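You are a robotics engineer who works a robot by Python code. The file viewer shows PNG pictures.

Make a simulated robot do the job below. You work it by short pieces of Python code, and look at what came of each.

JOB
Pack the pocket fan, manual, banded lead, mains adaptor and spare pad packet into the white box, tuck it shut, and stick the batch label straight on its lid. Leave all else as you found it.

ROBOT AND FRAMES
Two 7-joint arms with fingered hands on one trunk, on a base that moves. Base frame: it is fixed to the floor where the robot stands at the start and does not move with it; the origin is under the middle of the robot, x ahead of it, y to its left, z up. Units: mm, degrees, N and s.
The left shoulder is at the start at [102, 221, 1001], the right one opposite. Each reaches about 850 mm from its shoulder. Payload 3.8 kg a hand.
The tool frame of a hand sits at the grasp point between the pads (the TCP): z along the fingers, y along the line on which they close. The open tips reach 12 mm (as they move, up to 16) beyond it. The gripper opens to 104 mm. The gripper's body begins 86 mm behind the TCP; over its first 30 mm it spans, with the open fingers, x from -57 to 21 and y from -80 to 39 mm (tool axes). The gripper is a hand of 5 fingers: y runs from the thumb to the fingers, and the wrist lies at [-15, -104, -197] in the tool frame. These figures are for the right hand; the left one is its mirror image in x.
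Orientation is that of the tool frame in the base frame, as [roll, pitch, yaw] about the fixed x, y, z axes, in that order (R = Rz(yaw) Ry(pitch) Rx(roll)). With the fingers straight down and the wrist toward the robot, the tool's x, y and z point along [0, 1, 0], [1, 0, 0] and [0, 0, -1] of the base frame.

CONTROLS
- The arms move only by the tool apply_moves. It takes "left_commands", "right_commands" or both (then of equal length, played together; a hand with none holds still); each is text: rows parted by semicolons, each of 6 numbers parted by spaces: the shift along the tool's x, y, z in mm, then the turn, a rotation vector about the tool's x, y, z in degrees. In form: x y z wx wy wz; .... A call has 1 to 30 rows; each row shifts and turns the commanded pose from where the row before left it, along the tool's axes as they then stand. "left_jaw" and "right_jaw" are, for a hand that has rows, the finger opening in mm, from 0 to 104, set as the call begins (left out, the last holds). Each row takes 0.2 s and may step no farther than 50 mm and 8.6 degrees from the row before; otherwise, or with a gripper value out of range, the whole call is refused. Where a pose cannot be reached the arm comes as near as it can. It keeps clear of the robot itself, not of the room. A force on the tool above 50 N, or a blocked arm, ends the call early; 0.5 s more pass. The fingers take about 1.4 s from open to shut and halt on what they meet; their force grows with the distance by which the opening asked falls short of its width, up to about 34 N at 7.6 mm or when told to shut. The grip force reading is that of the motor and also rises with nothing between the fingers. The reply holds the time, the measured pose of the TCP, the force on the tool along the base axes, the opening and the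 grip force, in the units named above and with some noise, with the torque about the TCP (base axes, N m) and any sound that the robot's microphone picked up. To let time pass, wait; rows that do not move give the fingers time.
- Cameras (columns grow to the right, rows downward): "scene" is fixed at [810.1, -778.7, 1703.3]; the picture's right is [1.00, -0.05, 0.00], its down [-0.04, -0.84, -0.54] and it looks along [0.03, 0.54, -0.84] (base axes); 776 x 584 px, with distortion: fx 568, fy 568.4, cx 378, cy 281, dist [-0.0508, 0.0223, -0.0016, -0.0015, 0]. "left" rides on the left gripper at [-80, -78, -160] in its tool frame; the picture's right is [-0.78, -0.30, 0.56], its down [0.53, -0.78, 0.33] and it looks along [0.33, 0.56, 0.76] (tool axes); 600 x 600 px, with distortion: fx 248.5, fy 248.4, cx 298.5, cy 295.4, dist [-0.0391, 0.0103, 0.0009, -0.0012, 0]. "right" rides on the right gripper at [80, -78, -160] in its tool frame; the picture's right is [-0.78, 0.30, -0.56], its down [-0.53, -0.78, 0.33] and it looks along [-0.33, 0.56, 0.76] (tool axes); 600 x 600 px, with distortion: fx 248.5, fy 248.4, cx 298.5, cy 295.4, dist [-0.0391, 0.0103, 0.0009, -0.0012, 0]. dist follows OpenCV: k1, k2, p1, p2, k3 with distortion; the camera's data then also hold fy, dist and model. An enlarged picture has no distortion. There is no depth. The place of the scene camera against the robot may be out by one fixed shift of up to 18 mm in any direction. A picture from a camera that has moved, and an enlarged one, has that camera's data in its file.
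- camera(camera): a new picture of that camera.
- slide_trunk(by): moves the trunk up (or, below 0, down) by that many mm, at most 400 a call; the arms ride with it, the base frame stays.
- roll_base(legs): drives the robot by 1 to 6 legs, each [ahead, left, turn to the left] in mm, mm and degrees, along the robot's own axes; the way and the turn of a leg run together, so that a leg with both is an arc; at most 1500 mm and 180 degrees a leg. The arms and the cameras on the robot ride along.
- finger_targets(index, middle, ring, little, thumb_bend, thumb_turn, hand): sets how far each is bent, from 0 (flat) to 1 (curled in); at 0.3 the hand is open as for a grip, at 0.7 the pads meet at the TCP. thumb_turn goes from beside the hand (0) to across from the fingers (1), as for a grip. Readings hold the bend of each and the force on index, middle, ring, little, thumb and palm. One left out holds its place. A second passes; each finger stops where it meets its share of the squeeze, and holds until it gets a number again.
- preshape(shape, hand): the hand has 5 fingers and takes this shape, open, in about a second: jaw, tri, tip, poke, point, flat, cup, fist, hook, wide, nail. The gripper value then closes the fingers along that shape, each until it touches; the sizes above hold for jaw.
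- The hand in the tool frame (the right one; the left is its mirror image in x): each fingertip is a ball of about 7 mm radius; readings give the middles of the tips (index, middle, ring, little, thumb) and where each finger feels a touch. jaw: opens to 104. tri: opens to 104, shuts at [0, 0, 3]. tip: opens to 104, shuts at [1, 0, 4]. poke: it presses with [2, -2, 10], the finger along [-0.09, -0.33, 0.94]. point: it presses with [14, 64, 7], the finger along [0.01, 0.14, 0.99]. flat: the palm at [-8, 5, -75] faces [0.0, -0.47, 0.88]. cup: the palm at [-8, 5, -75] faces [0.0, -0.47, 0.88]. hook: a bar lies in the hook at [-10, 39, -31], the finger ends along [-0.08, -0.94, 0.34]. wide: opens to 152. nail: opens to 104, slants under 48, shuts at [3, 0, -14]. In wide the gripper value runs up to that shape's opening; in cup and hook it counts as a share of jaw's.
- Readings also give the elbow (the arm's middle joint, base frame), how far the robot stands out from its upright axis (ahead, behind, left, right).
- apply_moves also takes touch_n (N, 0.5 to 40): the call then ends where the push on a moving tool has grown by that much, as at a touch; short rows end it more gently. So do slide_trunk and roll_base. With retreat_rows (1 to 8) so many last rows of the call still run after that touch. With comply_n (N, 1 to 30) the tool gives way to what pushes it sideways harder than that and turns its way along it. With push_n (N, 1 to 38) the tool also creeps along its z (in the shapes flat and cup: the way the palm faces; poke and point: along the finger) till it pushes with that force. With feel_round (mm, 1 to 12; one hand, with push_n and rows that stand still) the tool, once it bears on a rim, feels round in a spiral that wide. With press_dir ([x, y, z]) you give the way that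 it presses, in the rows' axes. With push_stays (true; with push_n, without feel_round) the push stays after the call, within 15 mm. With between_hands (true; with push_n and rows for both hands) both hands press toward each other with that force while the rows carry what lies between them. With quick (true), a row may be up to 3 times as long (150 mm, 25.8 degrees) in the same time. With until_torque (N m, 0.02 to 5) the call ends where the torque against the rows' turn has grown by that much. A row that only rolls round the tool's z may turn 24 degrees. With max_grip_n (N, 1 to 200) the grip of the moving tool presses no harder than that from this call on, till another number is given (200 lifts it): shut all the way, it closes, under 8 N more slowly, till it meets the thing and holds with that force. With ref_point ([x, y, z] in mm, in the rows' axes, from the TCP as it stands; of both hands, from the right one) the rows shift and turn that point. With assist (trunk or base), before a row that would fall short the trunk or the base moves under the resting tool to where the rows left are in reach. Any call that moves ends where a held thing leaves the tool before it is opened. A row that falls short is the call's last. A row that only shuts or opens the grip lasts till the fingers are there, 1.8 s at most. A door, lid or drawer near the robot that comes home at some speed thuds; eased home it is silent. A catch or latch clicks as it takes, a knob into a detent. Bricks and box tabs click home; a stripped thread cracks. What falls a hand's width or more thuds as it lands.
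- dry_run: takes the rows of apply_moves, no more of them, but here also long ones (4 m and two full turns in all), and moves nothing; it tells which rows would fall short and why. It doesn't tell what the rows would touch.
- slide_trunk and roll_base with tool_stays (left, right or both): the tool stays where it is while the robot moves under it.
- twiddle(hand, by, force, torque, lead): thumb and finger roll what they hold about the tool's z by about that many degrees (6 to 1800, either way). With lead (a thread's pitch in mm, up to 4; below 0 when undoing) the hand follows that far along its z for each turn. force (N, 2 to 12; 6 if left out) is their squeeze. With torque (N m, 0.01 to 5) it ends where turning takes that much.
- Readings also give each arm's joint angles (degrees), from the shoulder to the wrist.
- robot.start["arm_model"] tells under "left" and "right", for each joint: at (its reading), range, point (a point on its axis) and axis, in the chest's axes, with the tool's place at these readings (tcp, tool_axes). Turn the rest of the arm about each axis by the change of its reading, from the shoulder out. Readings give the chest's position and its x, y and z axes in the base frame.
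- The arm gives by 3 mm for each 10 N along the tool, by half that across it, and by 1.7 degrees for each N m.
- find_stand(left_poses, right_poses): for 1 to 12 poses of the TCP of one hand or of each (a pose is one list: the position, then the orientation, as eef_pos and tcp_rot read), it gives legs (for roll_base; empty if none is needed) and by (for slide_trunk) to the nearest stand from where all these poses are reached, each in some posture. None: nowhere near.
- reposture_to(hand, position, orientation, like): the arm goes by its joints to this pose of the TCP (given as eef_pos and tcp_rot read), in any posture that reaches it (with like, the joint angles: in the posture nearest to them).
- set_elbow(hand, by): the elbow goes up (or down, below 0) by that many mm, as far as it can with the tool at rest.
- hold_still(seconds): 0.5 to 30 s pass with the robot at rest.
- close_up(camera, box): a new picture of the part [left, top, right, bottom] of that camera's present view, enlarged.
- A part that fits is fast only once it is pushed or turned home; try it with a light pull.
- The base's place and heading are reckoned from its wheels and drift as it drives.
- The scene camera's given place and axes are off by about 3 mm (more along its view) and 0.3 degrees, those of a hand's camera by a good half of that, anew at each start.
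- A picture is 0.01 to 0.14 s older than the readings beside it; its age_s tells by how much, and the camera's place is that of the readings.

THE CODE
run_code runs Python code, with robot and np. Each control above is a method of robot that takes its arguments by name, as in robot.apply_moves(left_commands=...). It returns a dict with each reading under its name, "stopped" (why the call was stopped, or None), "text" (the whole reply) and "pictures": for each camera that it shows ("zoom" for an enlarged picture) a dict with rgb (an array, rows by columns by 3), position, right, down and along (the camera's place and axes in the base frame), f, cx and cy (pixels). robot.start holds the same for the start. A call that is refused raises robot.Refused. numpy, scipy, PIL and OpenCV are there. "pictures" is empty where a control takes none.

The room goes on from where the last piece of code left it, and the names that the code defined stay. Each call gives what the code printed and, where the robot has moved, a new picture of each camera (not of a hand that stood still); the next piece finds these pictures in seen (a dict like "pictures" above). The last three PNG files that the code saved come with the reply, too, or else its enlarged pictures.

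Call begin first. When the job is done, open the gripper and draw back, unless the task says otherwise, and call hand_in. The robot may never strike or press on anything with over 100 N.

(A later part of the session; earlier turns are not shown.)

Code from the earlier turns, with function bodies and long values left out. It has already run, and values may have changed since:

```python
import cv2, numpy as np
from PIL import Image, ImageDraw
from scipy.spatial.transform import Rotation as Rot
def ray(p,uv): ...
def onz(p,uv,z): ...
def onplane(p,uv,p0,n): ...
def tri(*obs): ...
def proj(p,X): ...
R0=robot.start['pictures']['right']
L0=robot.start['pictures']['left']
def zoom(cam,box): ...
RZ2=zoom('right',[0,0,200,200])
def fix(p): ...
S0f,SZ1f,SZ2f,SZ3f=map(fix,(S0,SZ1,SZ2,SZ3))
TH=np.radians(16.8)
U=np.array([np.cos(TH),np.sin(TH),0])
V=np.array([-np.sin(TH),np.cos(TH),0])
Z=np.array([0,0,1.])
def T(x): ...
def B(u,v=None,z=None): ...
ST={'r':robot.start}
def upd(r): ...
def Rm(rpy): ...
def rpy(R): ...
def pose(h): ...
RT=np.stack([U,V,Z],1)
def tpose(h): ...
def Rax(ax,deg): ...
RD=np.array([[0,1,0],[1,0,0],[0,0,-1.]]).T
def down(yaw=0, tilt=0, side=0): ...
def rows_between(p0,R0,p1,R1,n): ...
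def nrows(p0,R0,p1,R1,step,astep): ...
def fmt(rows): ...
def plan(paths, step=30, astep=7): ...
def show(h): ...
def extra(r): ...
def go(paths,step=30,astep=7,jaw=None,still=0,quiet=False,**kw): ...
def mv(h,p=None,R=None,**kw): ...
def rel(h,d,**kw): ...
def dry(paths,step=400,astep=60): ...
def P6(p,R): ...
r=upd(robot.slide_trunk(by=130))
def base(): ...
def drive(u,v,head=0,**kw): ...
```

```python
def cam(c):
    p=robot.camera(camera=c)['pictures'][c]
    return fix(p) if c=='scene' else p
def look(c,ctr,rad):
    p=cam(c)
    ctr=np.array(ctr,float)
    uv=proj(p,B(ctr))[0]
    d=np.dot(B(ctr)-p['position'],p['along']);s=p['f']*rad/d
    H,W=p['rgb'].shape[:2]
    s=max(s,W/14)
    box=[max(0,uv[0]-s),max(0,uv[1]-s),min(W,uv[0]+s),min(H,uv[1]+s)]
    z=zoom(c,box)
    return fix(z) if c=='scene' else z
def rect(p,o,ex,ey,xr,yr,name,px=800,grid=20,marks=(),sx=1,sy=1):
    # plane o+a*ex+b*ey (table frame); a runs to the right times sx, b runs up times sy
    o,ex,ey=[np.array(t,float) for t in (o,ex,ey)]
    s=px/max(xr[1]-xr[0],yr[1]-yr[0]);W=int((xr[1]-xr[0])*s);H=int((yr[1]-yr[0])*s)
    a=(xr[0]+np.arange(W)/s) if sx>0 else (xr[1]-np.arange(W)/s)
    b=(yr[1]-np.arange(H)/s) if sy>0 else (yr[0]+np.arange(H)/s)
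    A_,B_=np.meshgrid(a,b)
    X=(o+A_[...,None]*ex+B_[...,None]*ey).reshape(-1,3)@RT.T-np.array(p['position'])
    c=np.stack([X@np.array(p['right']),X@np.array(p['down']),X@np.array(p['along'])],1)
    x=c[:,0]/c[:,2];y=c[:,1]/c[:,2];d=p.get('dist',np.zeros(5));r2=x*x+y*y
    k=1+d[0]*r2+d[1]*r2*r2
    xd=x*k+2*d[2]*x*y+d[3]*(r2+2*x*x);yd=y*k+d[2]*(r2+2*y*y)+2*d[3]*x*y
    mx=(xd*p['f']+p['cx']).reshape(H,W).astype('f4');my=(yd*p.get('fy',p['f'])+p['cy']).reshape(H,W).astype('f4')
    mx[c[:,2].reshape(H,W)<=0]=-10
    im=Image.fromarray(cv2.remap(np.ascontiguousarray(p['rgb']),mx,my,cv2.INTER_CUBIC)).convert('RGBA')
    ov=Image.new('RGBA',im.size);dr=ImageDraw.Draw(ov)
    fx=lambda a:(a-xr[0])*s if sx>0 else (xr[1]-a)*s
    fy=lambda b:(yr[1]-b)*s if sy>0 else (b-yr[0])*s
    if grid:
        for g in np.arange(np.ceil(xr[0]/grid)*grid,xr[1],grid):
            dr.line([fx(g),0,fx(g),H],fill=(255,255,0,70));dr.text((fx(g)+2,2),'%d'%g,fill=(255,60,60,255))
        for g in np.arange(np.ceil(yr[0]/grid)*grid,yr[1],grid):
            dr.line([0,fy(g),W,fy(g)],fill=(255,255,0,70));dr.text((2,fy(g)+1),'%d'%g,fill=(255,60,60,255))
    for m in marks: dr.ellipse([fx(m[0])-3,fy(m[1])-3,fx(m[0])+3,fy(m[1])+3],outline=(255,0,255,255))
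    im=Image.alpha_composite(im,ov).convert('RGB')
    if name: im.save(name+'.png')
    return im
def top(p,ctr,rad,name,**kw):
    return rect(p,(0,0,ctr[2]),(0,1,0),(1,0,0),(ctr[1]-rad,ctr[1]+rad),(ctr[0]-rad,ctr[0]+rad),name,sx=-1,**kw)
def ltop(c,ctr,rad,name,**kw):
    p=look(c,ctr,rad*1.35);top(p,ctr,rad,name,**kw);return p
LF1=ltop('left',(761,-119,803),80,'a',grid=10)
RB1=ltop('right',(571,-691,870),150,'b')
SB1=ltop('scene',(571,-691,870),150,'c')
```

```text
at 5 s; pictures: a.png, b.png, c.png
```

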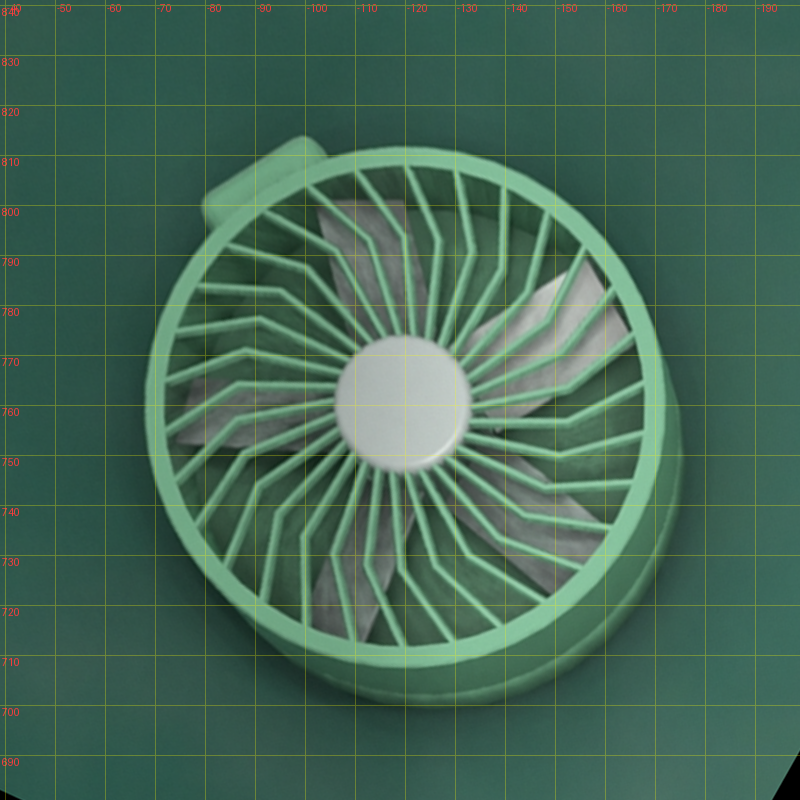

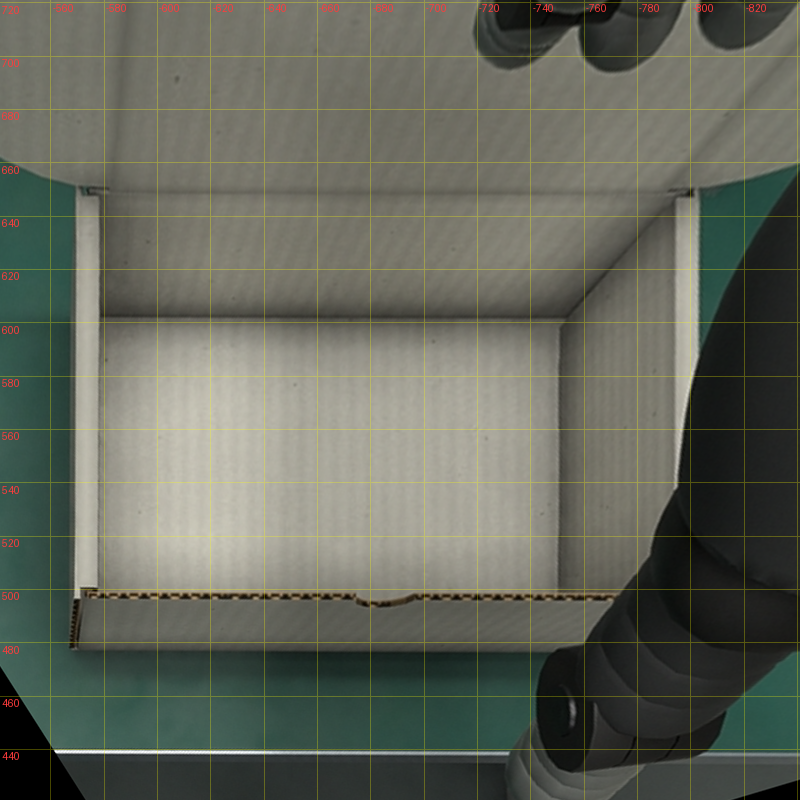

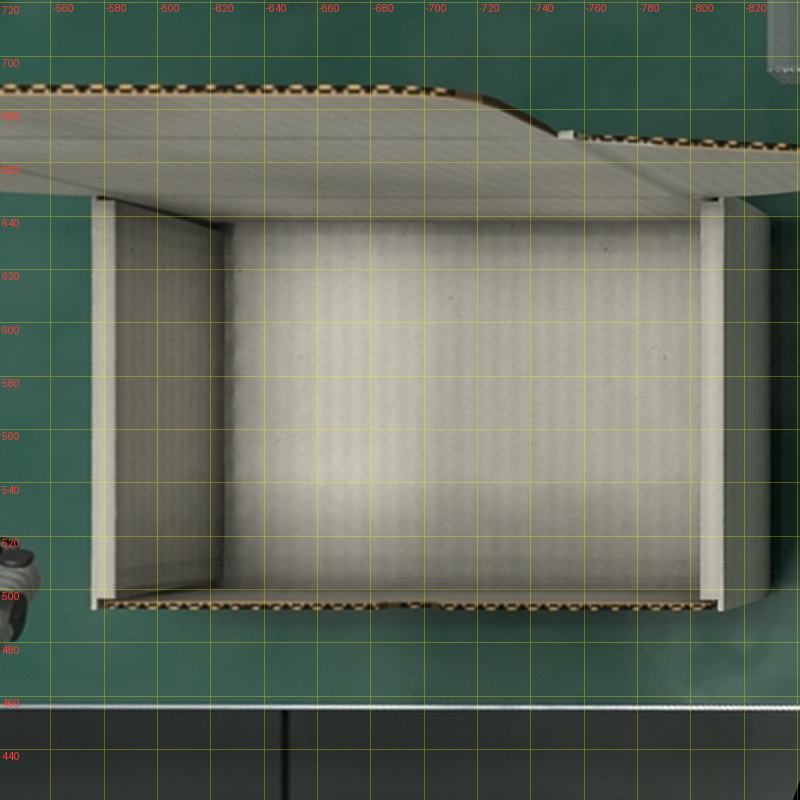

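```python
mv('right',(430,-720,1080),down(10))
drive(170,-400,0)
r=upd(robot.preshape(shape='wide',hand='left'));print(r['left_fingertips'],r['left_gripper_width'])
show('left');show('right')
dry({'left':[((755,-120,950),down(-75)),((755,-120,790),down(-75)),((755,-120,960),down(-75)),((600,-400,960),down(-90)),((565,-686,960),down(-90)),((565,-686,795),down(-90))]})
```

```text
right p [ 430.  -719.2 1080.1] z [-0.0, 0.0, -1.0] y [0.99, 0.17, -0.0] F [0.2 0.3 0.2] w 103.6 gf 0.1 ff [0.0, 0.0, 0.1, 0.0, 0.1, 0.1]
base (array([ 168. , -401.8]), -0.1999999999999993) None
[[-5.8, 81.9, -13.5], [10.7, 81.7, -12.6], [28.1, 80.1, -13.7], [44.4, 73.8, -32.2], [1.3, -82.8, -15.4]] 151.0
left p [ 718.5 -243.7 1138.3] z [-0.01, 0.0, -1.0] y [1.0, -0.0, -0.01] F [0.2 0.3 0.1] w 151.0 gf 0.2 ff [0.0, 0.0, 0.0, 0.1, 0.0, 0.1]
right p [ 540.  -788.3 1080.1] z [-0.0, 0.0, -1.0] y [0.99, 0.17, -0.0] F [ 0.4 -0.2  0. ] w 103.6 gf 0.1 ff [0.0, 0.0, 0.1, 0.1, 0.1, 0.0]
every row is in reach
left fingertips at the last pose, as now bent (base frame): [[756.0, -573.0, 810.0], [772.0, -569.0, 809.0], [788.0, -562.0, 810.0], [802.0, -550.0, 828.0], [715.0, -413.0, 810.0]]
at 10 s; pictures: scene, right, left
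```

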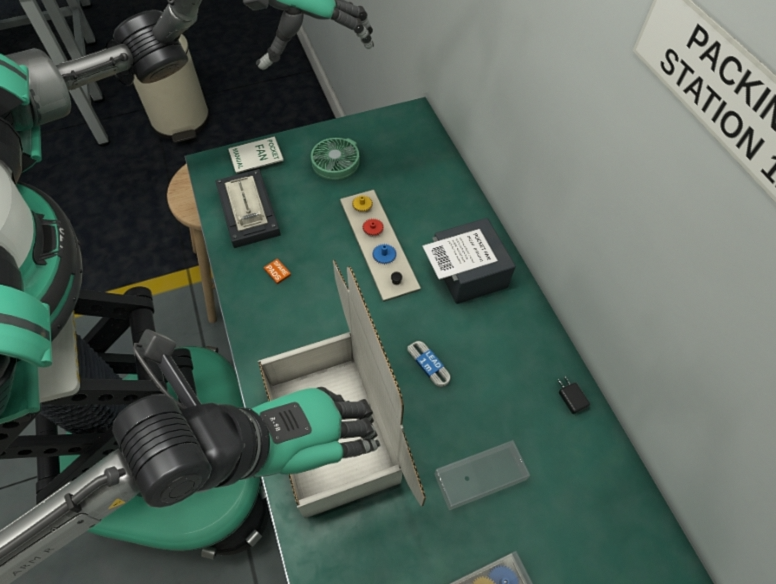

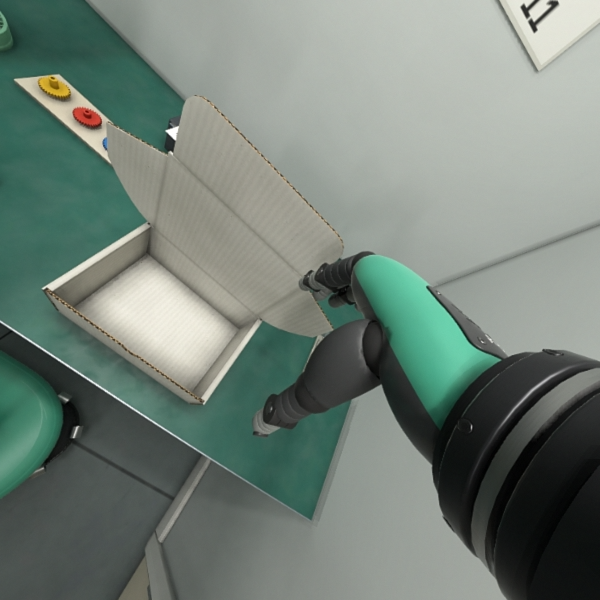

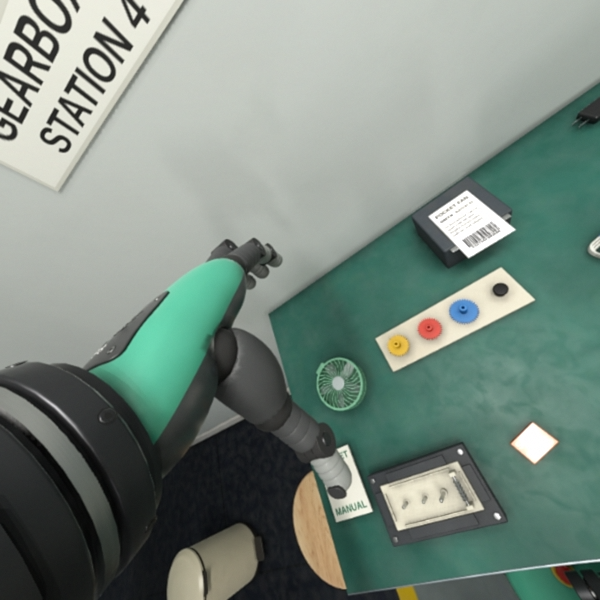

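```python
RB2=look('right',(590,-691,920),230)
Image.fromarray(RB2['rgb']).save('a.png')
mv('right',(470,-980,1040),down(10))
mv('left',(755,-120,900),down(-75),jaw=130)
print(ST['r']['left_fingertips'],ST['r']['left_joint angles'])
LF2=ltop('left',(761,-119,803),80,'b',grid=10)
```

```text
right p [ 469.5 -979.3 1039.9] z [-0.0, 0.0, -1.0] y [0.99, 0.17, -0.0] F [ 0.9  0.5 -0.7] w 103.6 gf 0.0 ff [0.0, 0.0, 0.0, 0.0, 0.1, 0.0]
left p [ 754.1 -119.9  902.4] z [0.0, 0.0, -1.0] y [0.25, -0.97, -0.0] F [ 0.8  0.5 -0.1] w 130.3 gf 0.1 ff [0.0, 0.0, 0.0, 0.0, 0.1, 0.1]
[[-5.6, 70.7, -5.5], [10.9, 71.9, -3.7], [28.0, 72.9, -8.0], [43.7, 69.2, -28.7], [0.1, -73.5, -5.7]] [60.5, 39.5, -29.4, 65.8, 83.2, -91.0, -65.1]
at 15 s; pictures: scene, right, left, a.png, b.png
```

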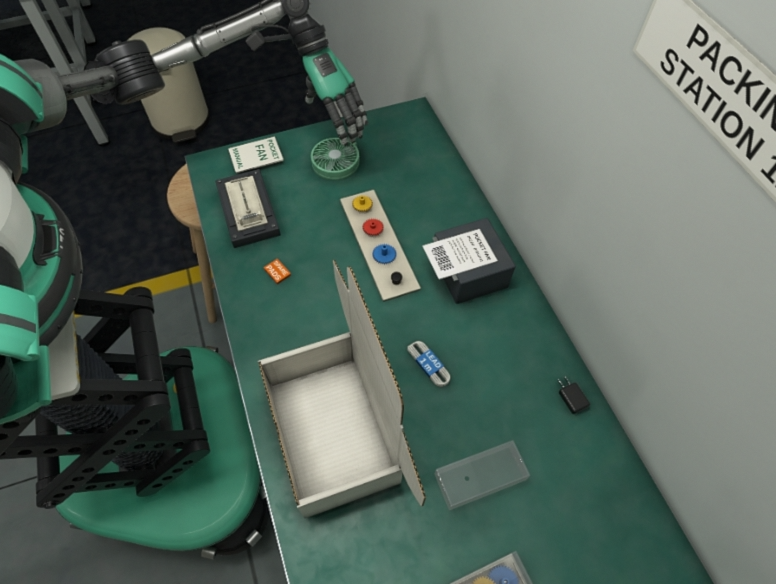

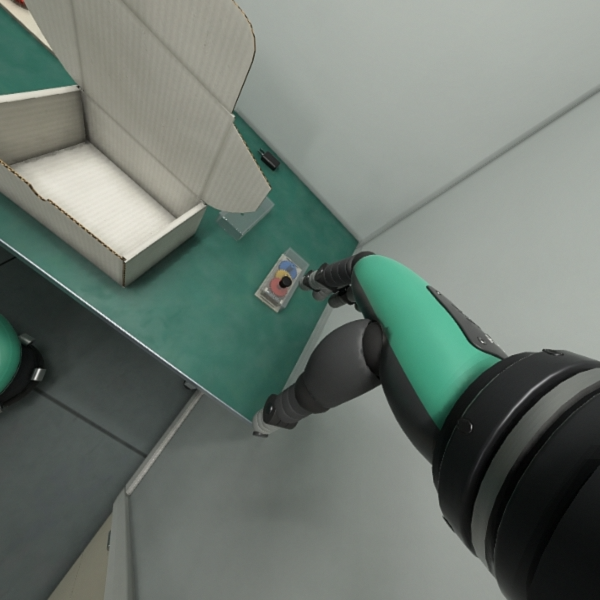

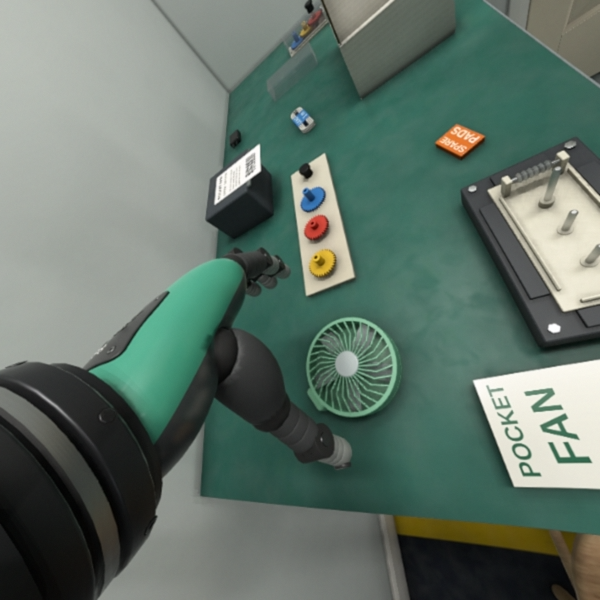

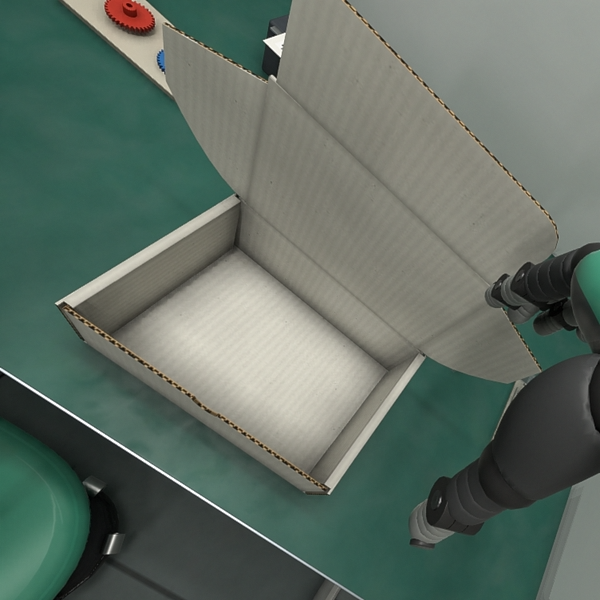

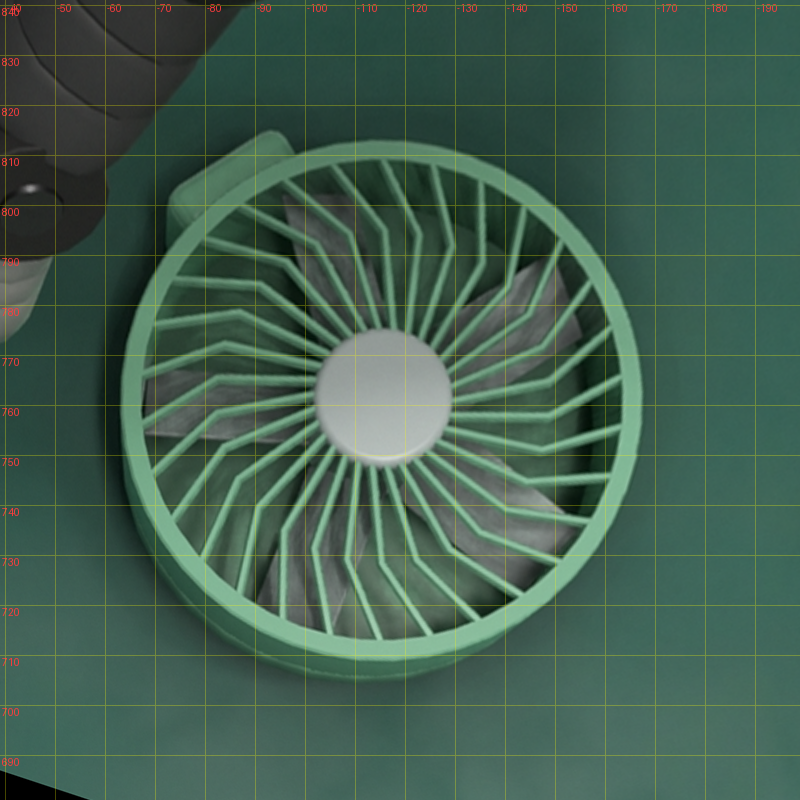

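```python
mv('left',(757.5,-116,830),down(-75))
mv('left',(757.5,-116,800),down(-75),step=15)
r=mv('left',(757.5,-116,770),down(-75),step=3,touch_n=3)
print(r['text'])
```

```text
left p [ 759.3 -115.7  828.2] z [-0.0, -0.0, -1.0] y [0.26, -0.97, 0.0] F [0.6 0.9 0.5] w 130.3 gf 0.1 ff [0.0, 0.0, 0.0, 0.0, 0.0, 0.1]
left p [ 757.5 -116.7  800.5] z [0.01, 0.0, -1.0] y [0.26, -0.97, -0.0] F [-0.1  0.1 -0.1] w 130.3 gf 0.0 ff [0.0, 0.1, 0.0, 0.0, 0.1, 0.1]
STOPPED stopped in row 9 (left hand): the force on the tool changed by as much as was asked; the commanded pose now lies on the row's line, as far along as the tool got
left p [ 757.8 -115.1  783.4] z [0.0, -0.0, -1.0] y [0.26, -0.97, 0.0] F [-0.2  0.9 -0.5] w 130.3 gf 0.1 ff [0.0, 0.7, 0.0, 0.1, 0.0, 0.0]
time_s: 18.8
left_eef_pos: [758.7, 108.8, 783.4]
left_tcp_rot: [179.9, -0.1, 32.0]
left_contact_force: [-0.5, 0.8, -0.5]
left_wrist_torque: [-0.01, -0.04, -0.05]
left_gripper_width: 130.3
left_finger_force: 0.1
left_shape: wide
left_bend: [0.23, 0.23, 0.21, 0.14, 0.0, 1.0]
left_finger forces: [0.0, 0.7, 0.0, 0.1, 0.0, 0.0]
left_fingertips: [[-5.6, 70.7, -5.5], [10.9, 71.9, -3.7], [28.0, 72.9, -8.0], [43.7, 69.2, -28.7], [0.1, -73.5, -5.7]]
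left_touch: [-, [8.6, 76.5, 3.4], -, -, -]
left_joint angles: [54.2, 34.5, -30.2, 53.8, 80.6, -81.2, -77.2]
left_elbow: [405.2, 90.2, 1000.7]
right_eef_pos: [732.3, -801.9, 1040.0]
right_tcp_rot: [-180.0, -0.1, 116.7]
right_contact_force: [0.3, 0.4, 0.1]
right_wrist_torque: [0.0, 0.02, -0.01]
right_gripper_width: 103.6
right_finger_force: 0.1
right_shape: jaw
right_bend: [0.3, 0.3, 0.3, 0.3, 0.3, 0.97]
right_finger forces: [0.1, 0.1, 0.0, 0.0, 0.0, 0.0]
right_fingertips: [[6.0, 58.3, 3.2], [-11.0, 58.3, 4.2], [-27.3, 59.0, 0.0], [-43.4, 56.8, -19.1], [-0.2, -59.1, 2.2]]
right_joint angles: [78.1, 127.6, -67.9, 105.1, 123.1, -61.3, -34.5]
right_elbow: [320.4, -815.6, 1216.0]
left joints allow a turn about the tool's z of: [20.0, -200.0]
trunk travel left (down, up): [-229.0, 227.0]
robot x, y, heading: [276.9, -336.0, 16.6]
stands out: [658.0, 372.0, 449.0, 660.0]
chest position: [287.6, -336.3, 1156.6]
chest axes: [[0.9493, 0.2833, -0.1362], [-0.2859, 0.9582, 0.0001], [0.1305, 0.0388, 0.9907]]
stopped in row 9 (left hand): the force on the tool changed by as much as was asked; the commanded pose now lies on the row's line, as far along as the tool got
at 19 s; pictures: scene, left
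```

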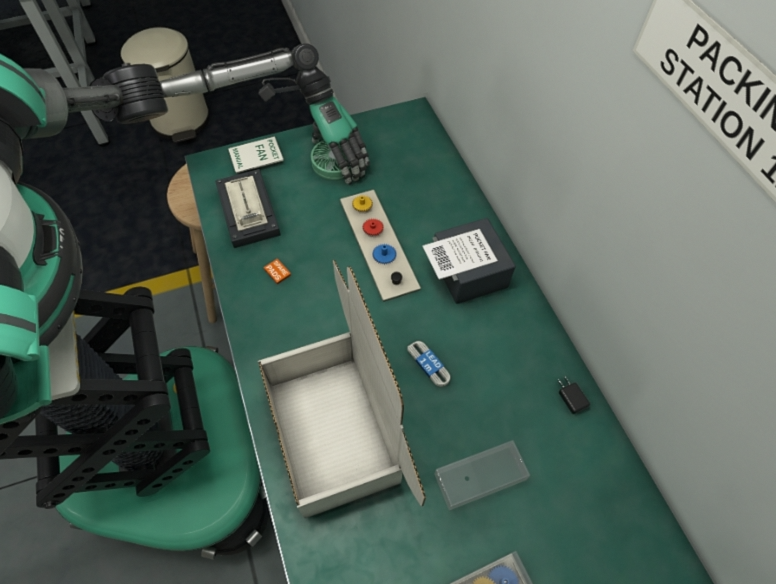

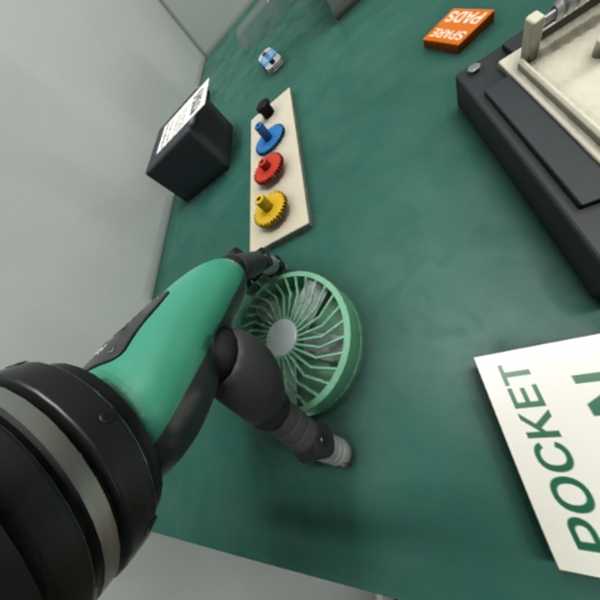

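```python
ZT=780
def grip(h,jaw,n=3,**kw):
    r=upd(robot.apply_moves(**{h+'_commands':fmt([np.zeros(6)]*n),h+'_jaw':jaw},**kw));extra(r);show(h)
    print('  tips',r[h+'_fingertips'],'touch',r.get(h+'_touch'),r['stopped']);return r
mv('left',(757.5,-115.5,795),down(-75),step=10)
grip('left',80,n=6,max_grip_n=15)
mv('left',(757.5,-115.5,840),down(-75),step=10,still=2)
print(ST['r']['left_fingertips'],ST['r'].get('left_touch'))
```

```text
left p [ 756.7 -117.1  794.1] z [0.0, 0.0, -1.0] y [0.25, -0.97, -0.0] F [-0.8 -0.7  0.2] w 130.3 gf 0.1 ff [0.0, 0.0, 0.0, 0.0, 0.1, 0.0]
left p [ 757.3 -116.9  796.4] z [0.0, -0.0, -1.0] y [0.25, -0.97, 0.0] F [-2.1  0.6  2.5] w 104.8 gf 15.1 ff [8.4, 4.2, 2.1, 0.0, 16.6, 0.0]
  tips [[-6.1, 58.4, 2.0], [10.8, 56.8, 3.6], [28.2, 53.1, 0.4], [43.9, 52.0, -15.6], [0.1, -57.9, 1.6]] touch [[-7.0, 51.3, -10.3], [11.3, 52.0, 3.8], [25.9, 48.2, -0.1], None, [-0.3, -50.5, -12.2]] None
left p [ 757.1 -115.3  838.5] z [-0.01, 0.0, -1.0] y [0.25, -0.97, -0.01] F [-0.3 -0.3 -1.5] w 105.3 gf 14.7 ff [7.8, 5.2, 2.8, 0.1, 15.2, 0.1]
[[-6.4, 60.1, 1.6], [11.6, 58.3, 4.6], [28.3, 53.5, 1.1], [43.9, 52.0, -15.6], [0.1, -57.9, 1.6]] [[-5.3, 52.2, -10.3], [10.8, 52.7, 3.4], [26.3, 48.6, 0.1], None, [-0.3, -50.1, -10.7]]
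at 23 s; pictures: scene, left
```

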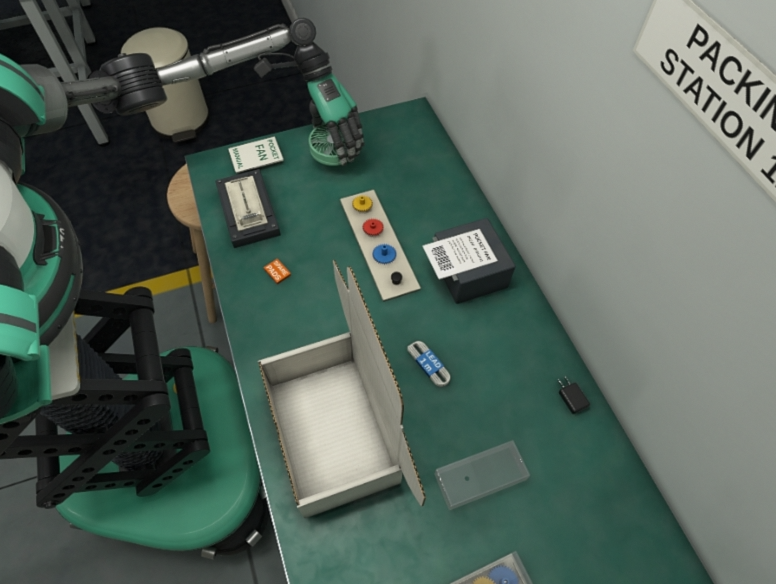

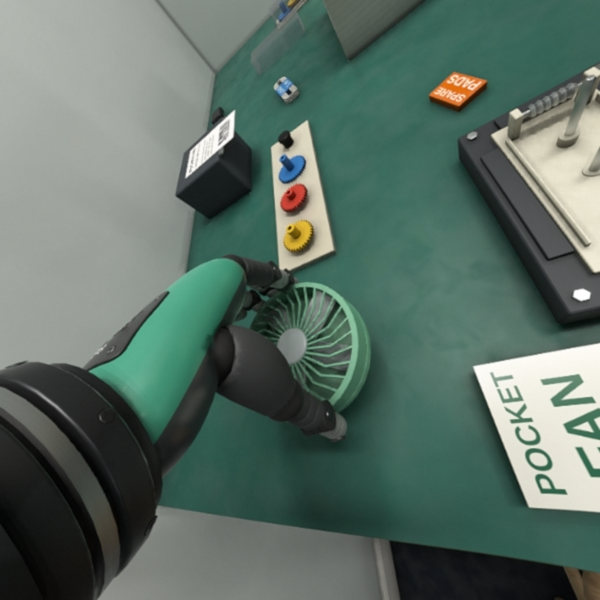

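```python
go({'left':[((740,-130,940),down(-80)),((570,-330,940),down(-90)),((565,-560,940),down(-90))]},step=25)
LB1=ltop('left',(571,-691,870),150,'a')
```

```text
left p [ 566.5 -560.5  941.2] z [-0.0, -0.01, -1.0] y [0.01, -1.0, 0.01] F [ 0.1  0.1 -1.2] w 104.5 gf 15.1 ff [7.6, 5.4, 2.4, 0.0, 14.1, 0.0]
at 29 s; pictures: scene, left, a.png
```

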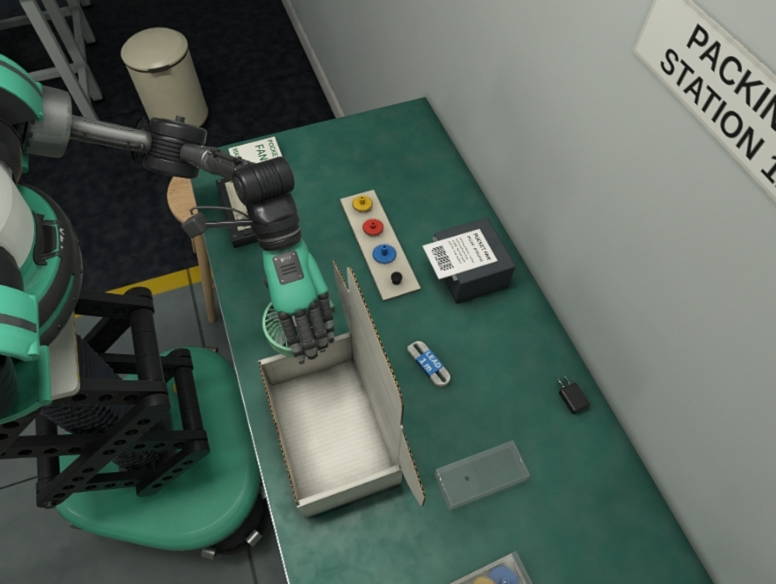

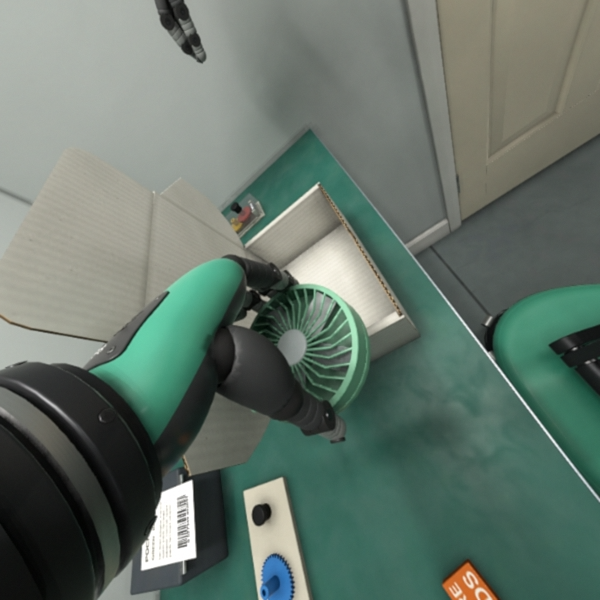

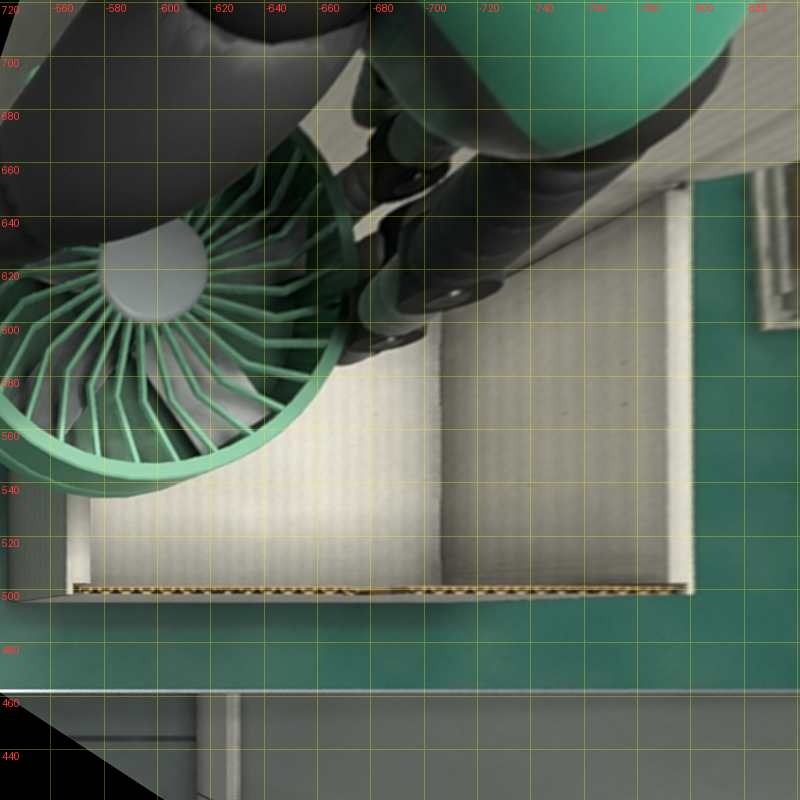

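```python
mv('left',(582,-664,935),down(-90),step=25)
mv('left',(582,-664,815),down(-90),step=5,touch_n=4)
if not ST['r']['stopped']: mv('left',(582,-664,790),down(-90),step=3,touch_n=3)
print(ST['r'].get('left_touch'))
```

```text
left p [ 583.  -663.4  934.4] z [0.01, 0.0, -1.0] y [-0.0, -1.0, -0.0] F [-0.4  0.  -1.5] w 104.6 gf 15.1 ff [7.6, 5.2, 2.6, 0.1, 14.0, 0.1]
left p [ 582.  -663.8  813.4] z [0.0, 0.0, -1.0] y [-0.0, -1.0, -0.0] F [ 0.6  0.  -2.2] w 99.3 gf 14.7 ff [5.5, 5.8, 3.0, 0.0, 13.1, 0.0]
STOPPED stopped in row 6 (left hand): the force on the tool changed by as much as was asked; the commanded pose now lies on the row's line, as far along as the tool got
left p [ 581.6 -663.1  802.6] z [-0.0, 0.0, -1.0] y [-0.0, -1.0, -0.0] F [-0.6 -1.3  0.2] w 99.3 gf 14.9 ff [5.5, 5.6, 2.4, 0.1, 12.8, 0.0]
[[-4.1, 51.6, -7.7], [10.5, 50.9, 5.0], [26.2, 49.0, 0.6], None, [0.4, -51.1, -9.8]]
at 37 s; pictures: scene, left
```

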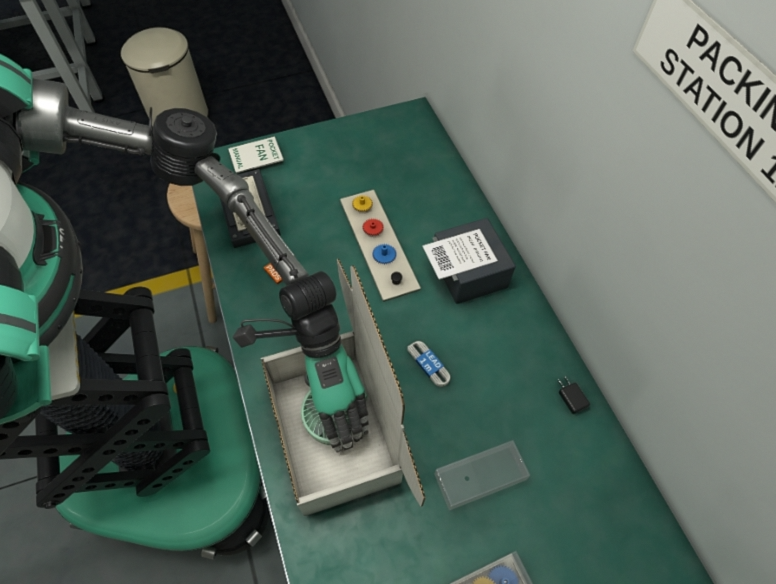

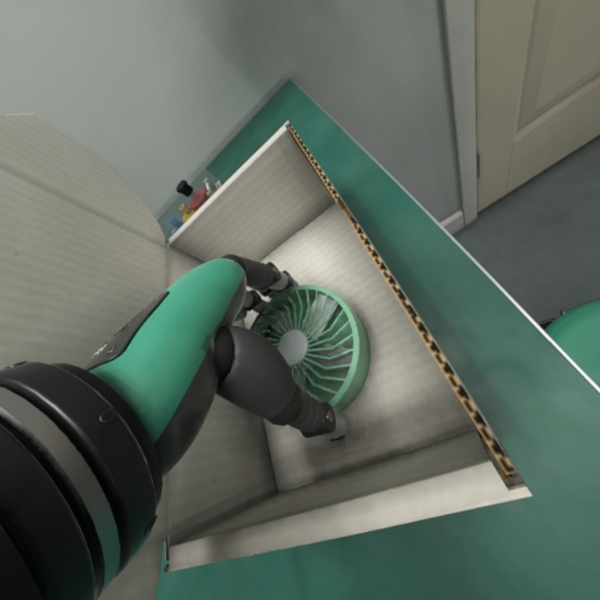

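```python
mv('left',(581,-663,800.5),down(-90),step=2)
grip('left',120,n=4)
go({'left':[((578,-664,825),down(-90)),((570,-668,850),down(-90)),((560,-668,940),down(-90))]},step=15)
LB2=ltop('left',(571,-691,870),150,'a')
```

```text
left p [ 582.2 -663.9  803.3] z [0.0, -0.0, -1.0] y [0.0, -1.0, 0.0] F [1.6 0.  2.2] w 103.5 gf 14.7 ff [6.3, 5.8, 2.6, 0.1, 13.1, 0.0]
left p [ 582.2 -664.3  803.7] z [-0.0, -0.0, -1.0] y [0.0, -1.0, 0.0] F [0.  0.4 0. ] w 119.2 gf 0.1 ff [0.0, 0.0, 0.0, 0.1, 0.1, 0.0]
  tips [[-5.9, 65.7, -0.8], [10.7, 67.4, -0.3], [28.3, 67.1, -4.2], [42.9, 65.0, -25.4], [0.5, -67.8, -3.1]] touch None None
left p [ 558.6 -669.   937.6] z [-0.0, 0.0, -1.0] y [0.01, -1.0, -0.0] F [-0.3  0.5 -0.2] w 119.2 gf 0.1 ff [0.1, 0.0, 0.0, 0.0, 0.0, 0.0]
at 43 s; pictures: scene, left, a.png
```

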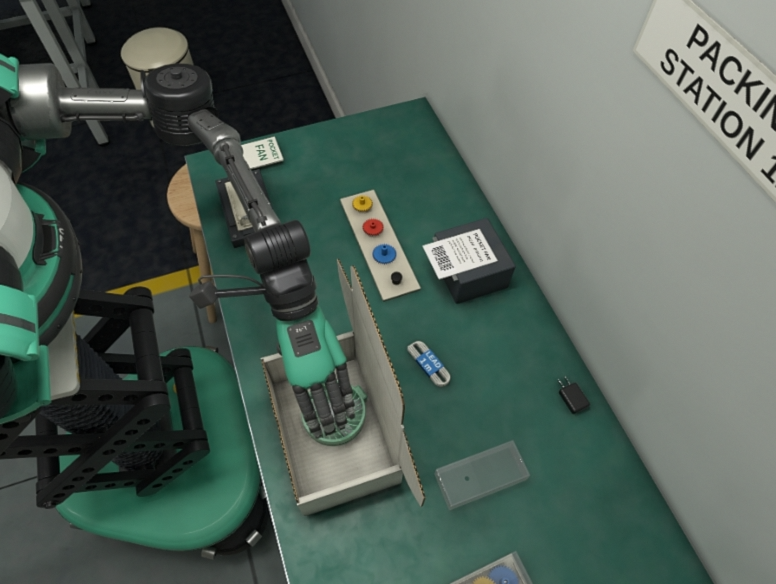

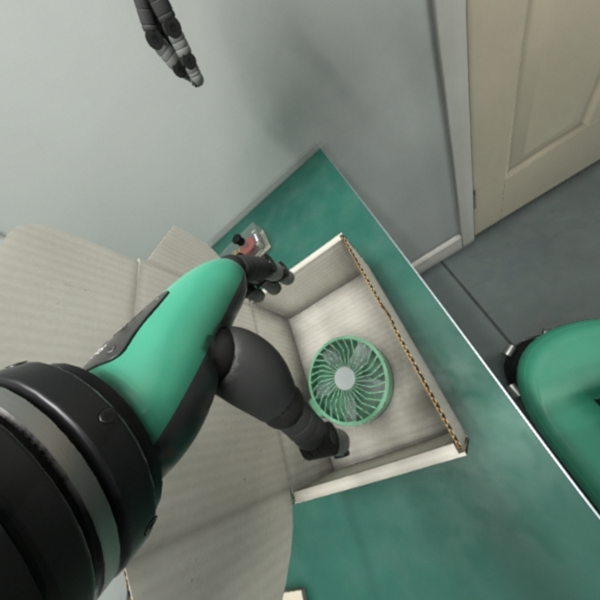

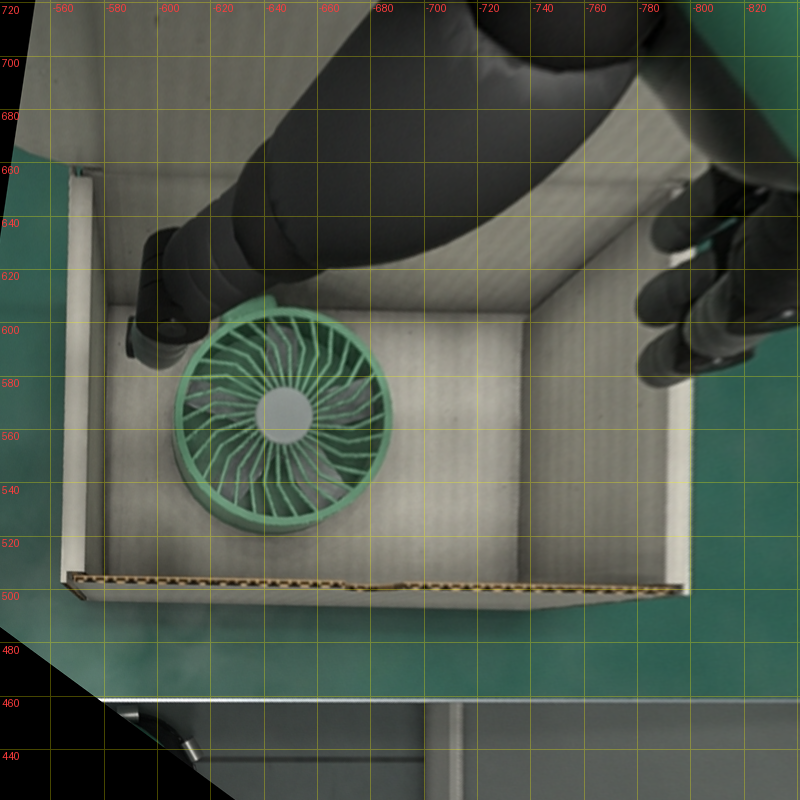

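```python
go({'left':[((560,-400,950),down(-90)),((610,-45,900),down(-90))]},step=35)
r=upd(robot.preshape(shape='jaw',hand='left'))
LM1=ltop('left',(599,-55,789),90,'a',grid=10)
Image.fromarray(LM1['rgb']).save('b.png')
```

```text
left p [611.6 -43.1 899.6] z [0.01, -0.0, -1.0] y [-0.0, -1.0, 0.0] F [-0.3  0.3 -0.3] w 119.2 gf 0.1 ff [0.0, 0.0, 0.0, 0.1, 0.1, 0.1]
at 48 s; pictures: scene, left, a.png, b.png
```

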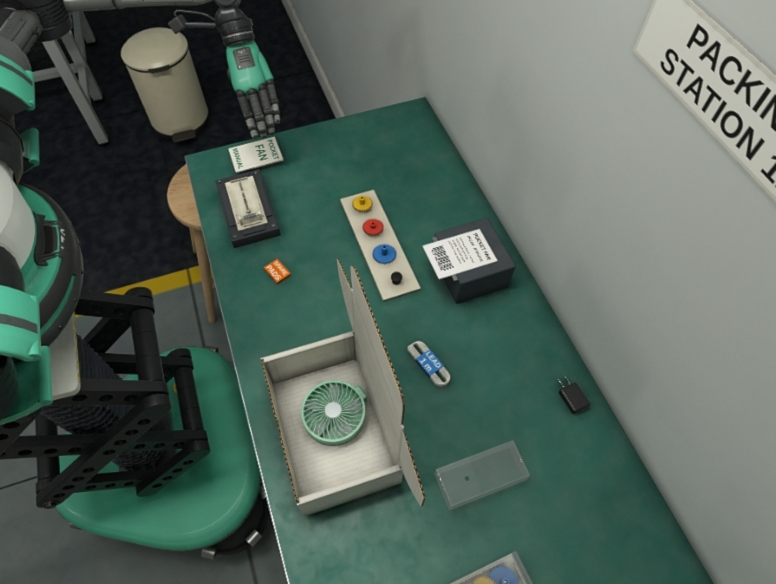

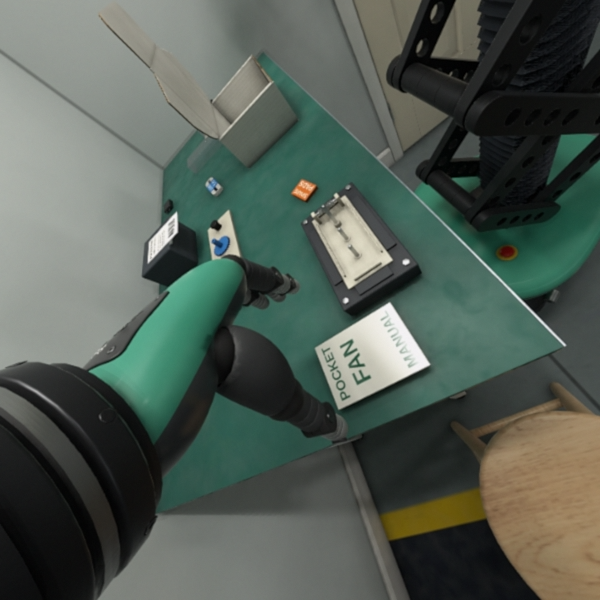

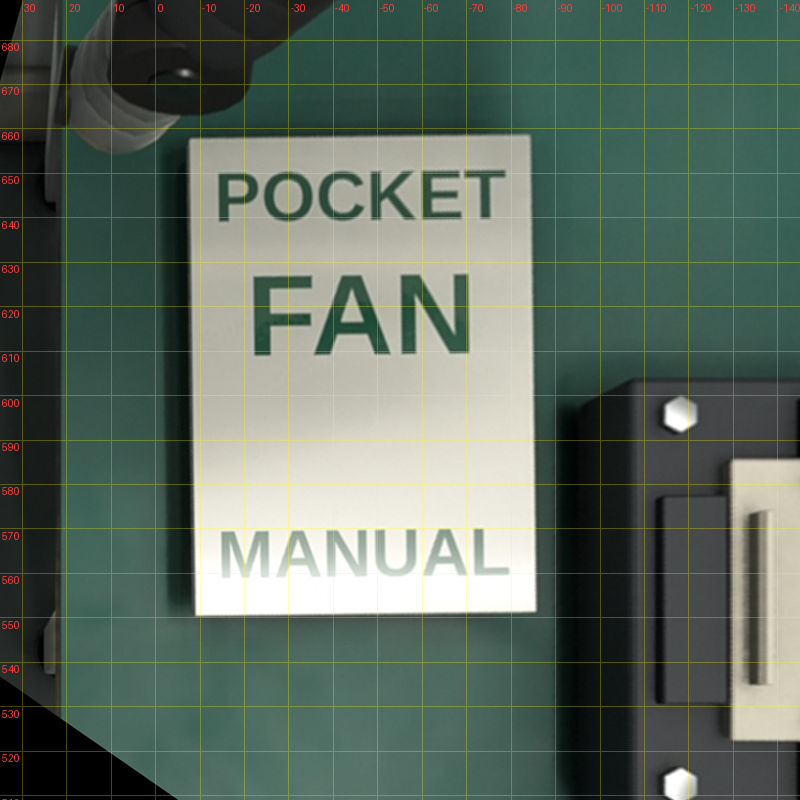

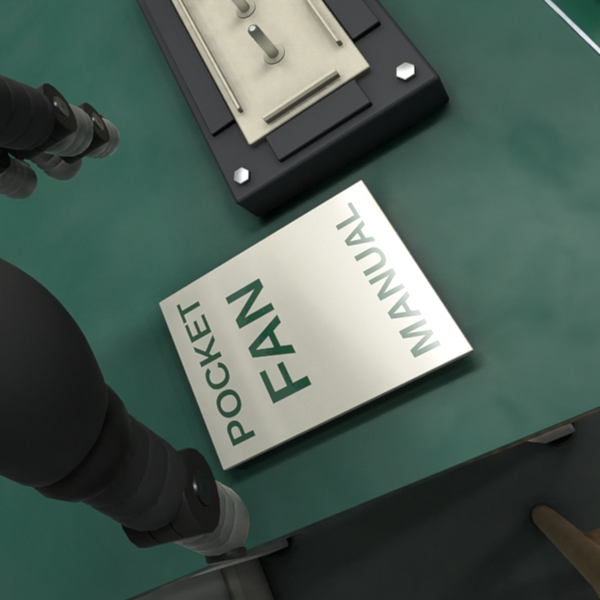

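```python
print(onplane(RZ2,(137,226),B(0,-83,0),V),onplane(RZ2,(136,235),B(0,-83,0),V))
print(T(onplane(LM1,(472,350),B(0,-9,0),V)),T(onplane(LM1,(466,356),B(0,-9,0),V)))
mv('left',(620,-46.5,815),down(-90),jaw=92,step=20,still=2)
print(ST['r']['left_fingertips'])
r=mv('left',(620,-46.5,780),down(-90),step=3,touch_n=3)
print(r['left_fingertips'],r.get('left_touch'))
LM2=ltop('left',(599,-55,786),90,'a',grid=10)
```

```text
[658.5 112.1 785.8] [656.3 111.4 782.7]
[551.   -9.  787.3] [554.3  -9.  781.1]
left p [620.5 -47.3 816.1] z [-0.01, 0.0, -1.0] y [-0.01, -1.0, -0.0] F [-0.2 -0.   0. ] w 94.7 gf 0.0 ff [0.0, 0.1, 0.0, 0.1, 0.0, 0.0]
[[-5.9, 52.7, 4.5], [10.8, 52.6, 3.9], [28.1, 54.3, 0.2], [42.9, 54.9, -17.2], [0.0, -52.8, 3.3]]
STOPPED stopped in row 11 (left hand): the force on the tool changed by as much as was asked; the commanded pose now lies on the row's line, as far along as the tool got
left p [620.4 -47.6 792. ] z [0.0, -0.01, -1.0] y [0.01, -1.0, 0.01] F [ 0.2 -0.1  1.1] w 94.2 gf 0.1 ff [0.1, 1.1, 0.0, 0.0, 0.1, 0.1]
[[-6.0, 55.5, 3.8], [10.8, 52.6, 3.9], [28.1, 54.3, 0.2], [42.9, 54.9, -17.2], [-0.5, -54.2, 3.5]] [None, [7.9, 55.2, 12.2], None, None, None]
at 52 s; pictures: scene, left, a.png
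```

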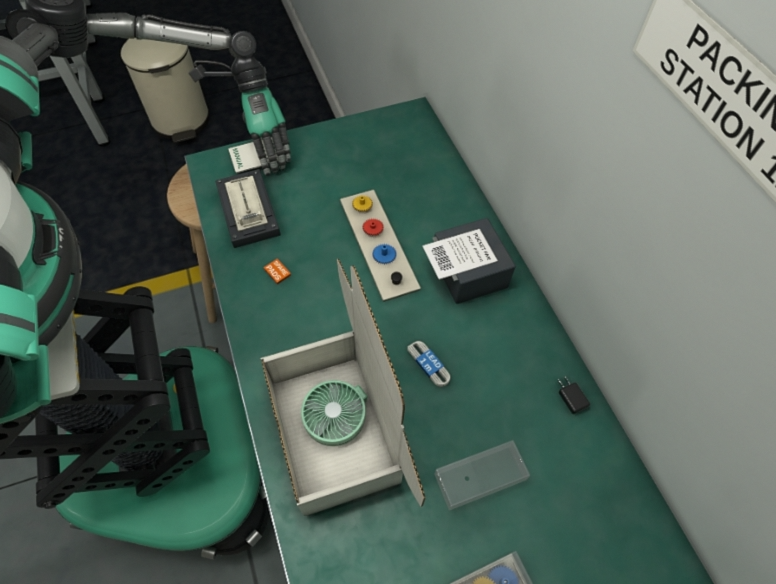

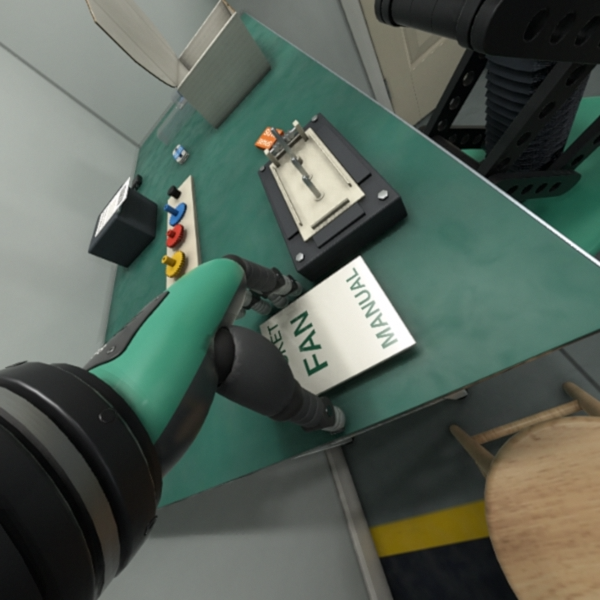

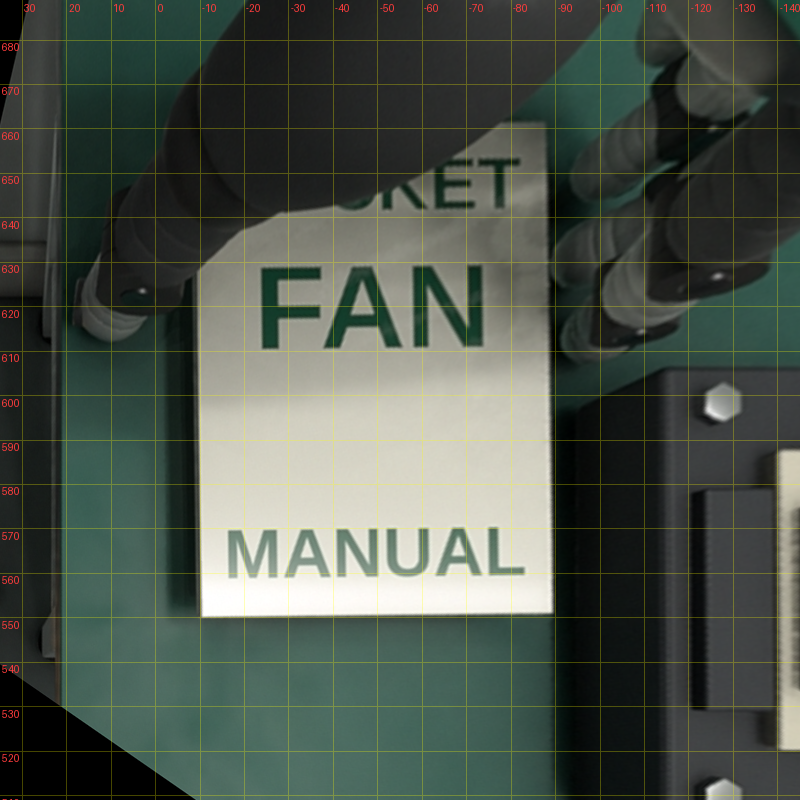

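```python
grip('left',55,n=8,max_grip_n=9,push_n=2)
rel('left',(0,0,30),step=6,still=2)
print(ST['r']['left_fingertips'],ST['r'].get('left_touch'))
```

```text
left p [620.8 -47.9 792.1] z [0.01, -0.0, -1.0] y [0.0, -1.0, 0.0] F [ 0.4 -1.1  2.1] w 61.9 gf 8.9 ff [5.7, 2.8, 1.2, 0.0, 7.8, 0.0]
  tips [[-5.9, 41.5, 3.3], [10.2, 36.5, 4.2], [26.5, 39.9, -0.1], [43.1, 36.8, -11.8], [0.0, -38.9, 3.4]] touch [[-7.4, 39.9, -6.5], [7.7, 36.7, 8.7], [27.0, 38.6, -8.8], None, [0.1, -35.1, -2.6]] None
left p [619.7 -47.  820. ] z [0.0, -0.0, -1.0] y [0.0, -1.0, 0.0] F [-0.9  0.1 -0.7] w 61.0 gf 8.7 ff [6.7, 0.0, 0.4, 0.0, 7.4, 0.0]
[[-5.9, 41.5, 3.3], [11.4, 35.7, 3.6], [27.8, 36.7, -0.3], [43.1, 36.8, -11.8], [-0.1, -37.2, 3.1]] [[-7.7, 41.5, -7.2], None, [28.2, 40.1, -14.1], None, [-0.4, -33.9, -3.1]]
at 57 s; pictures: scene, left
```

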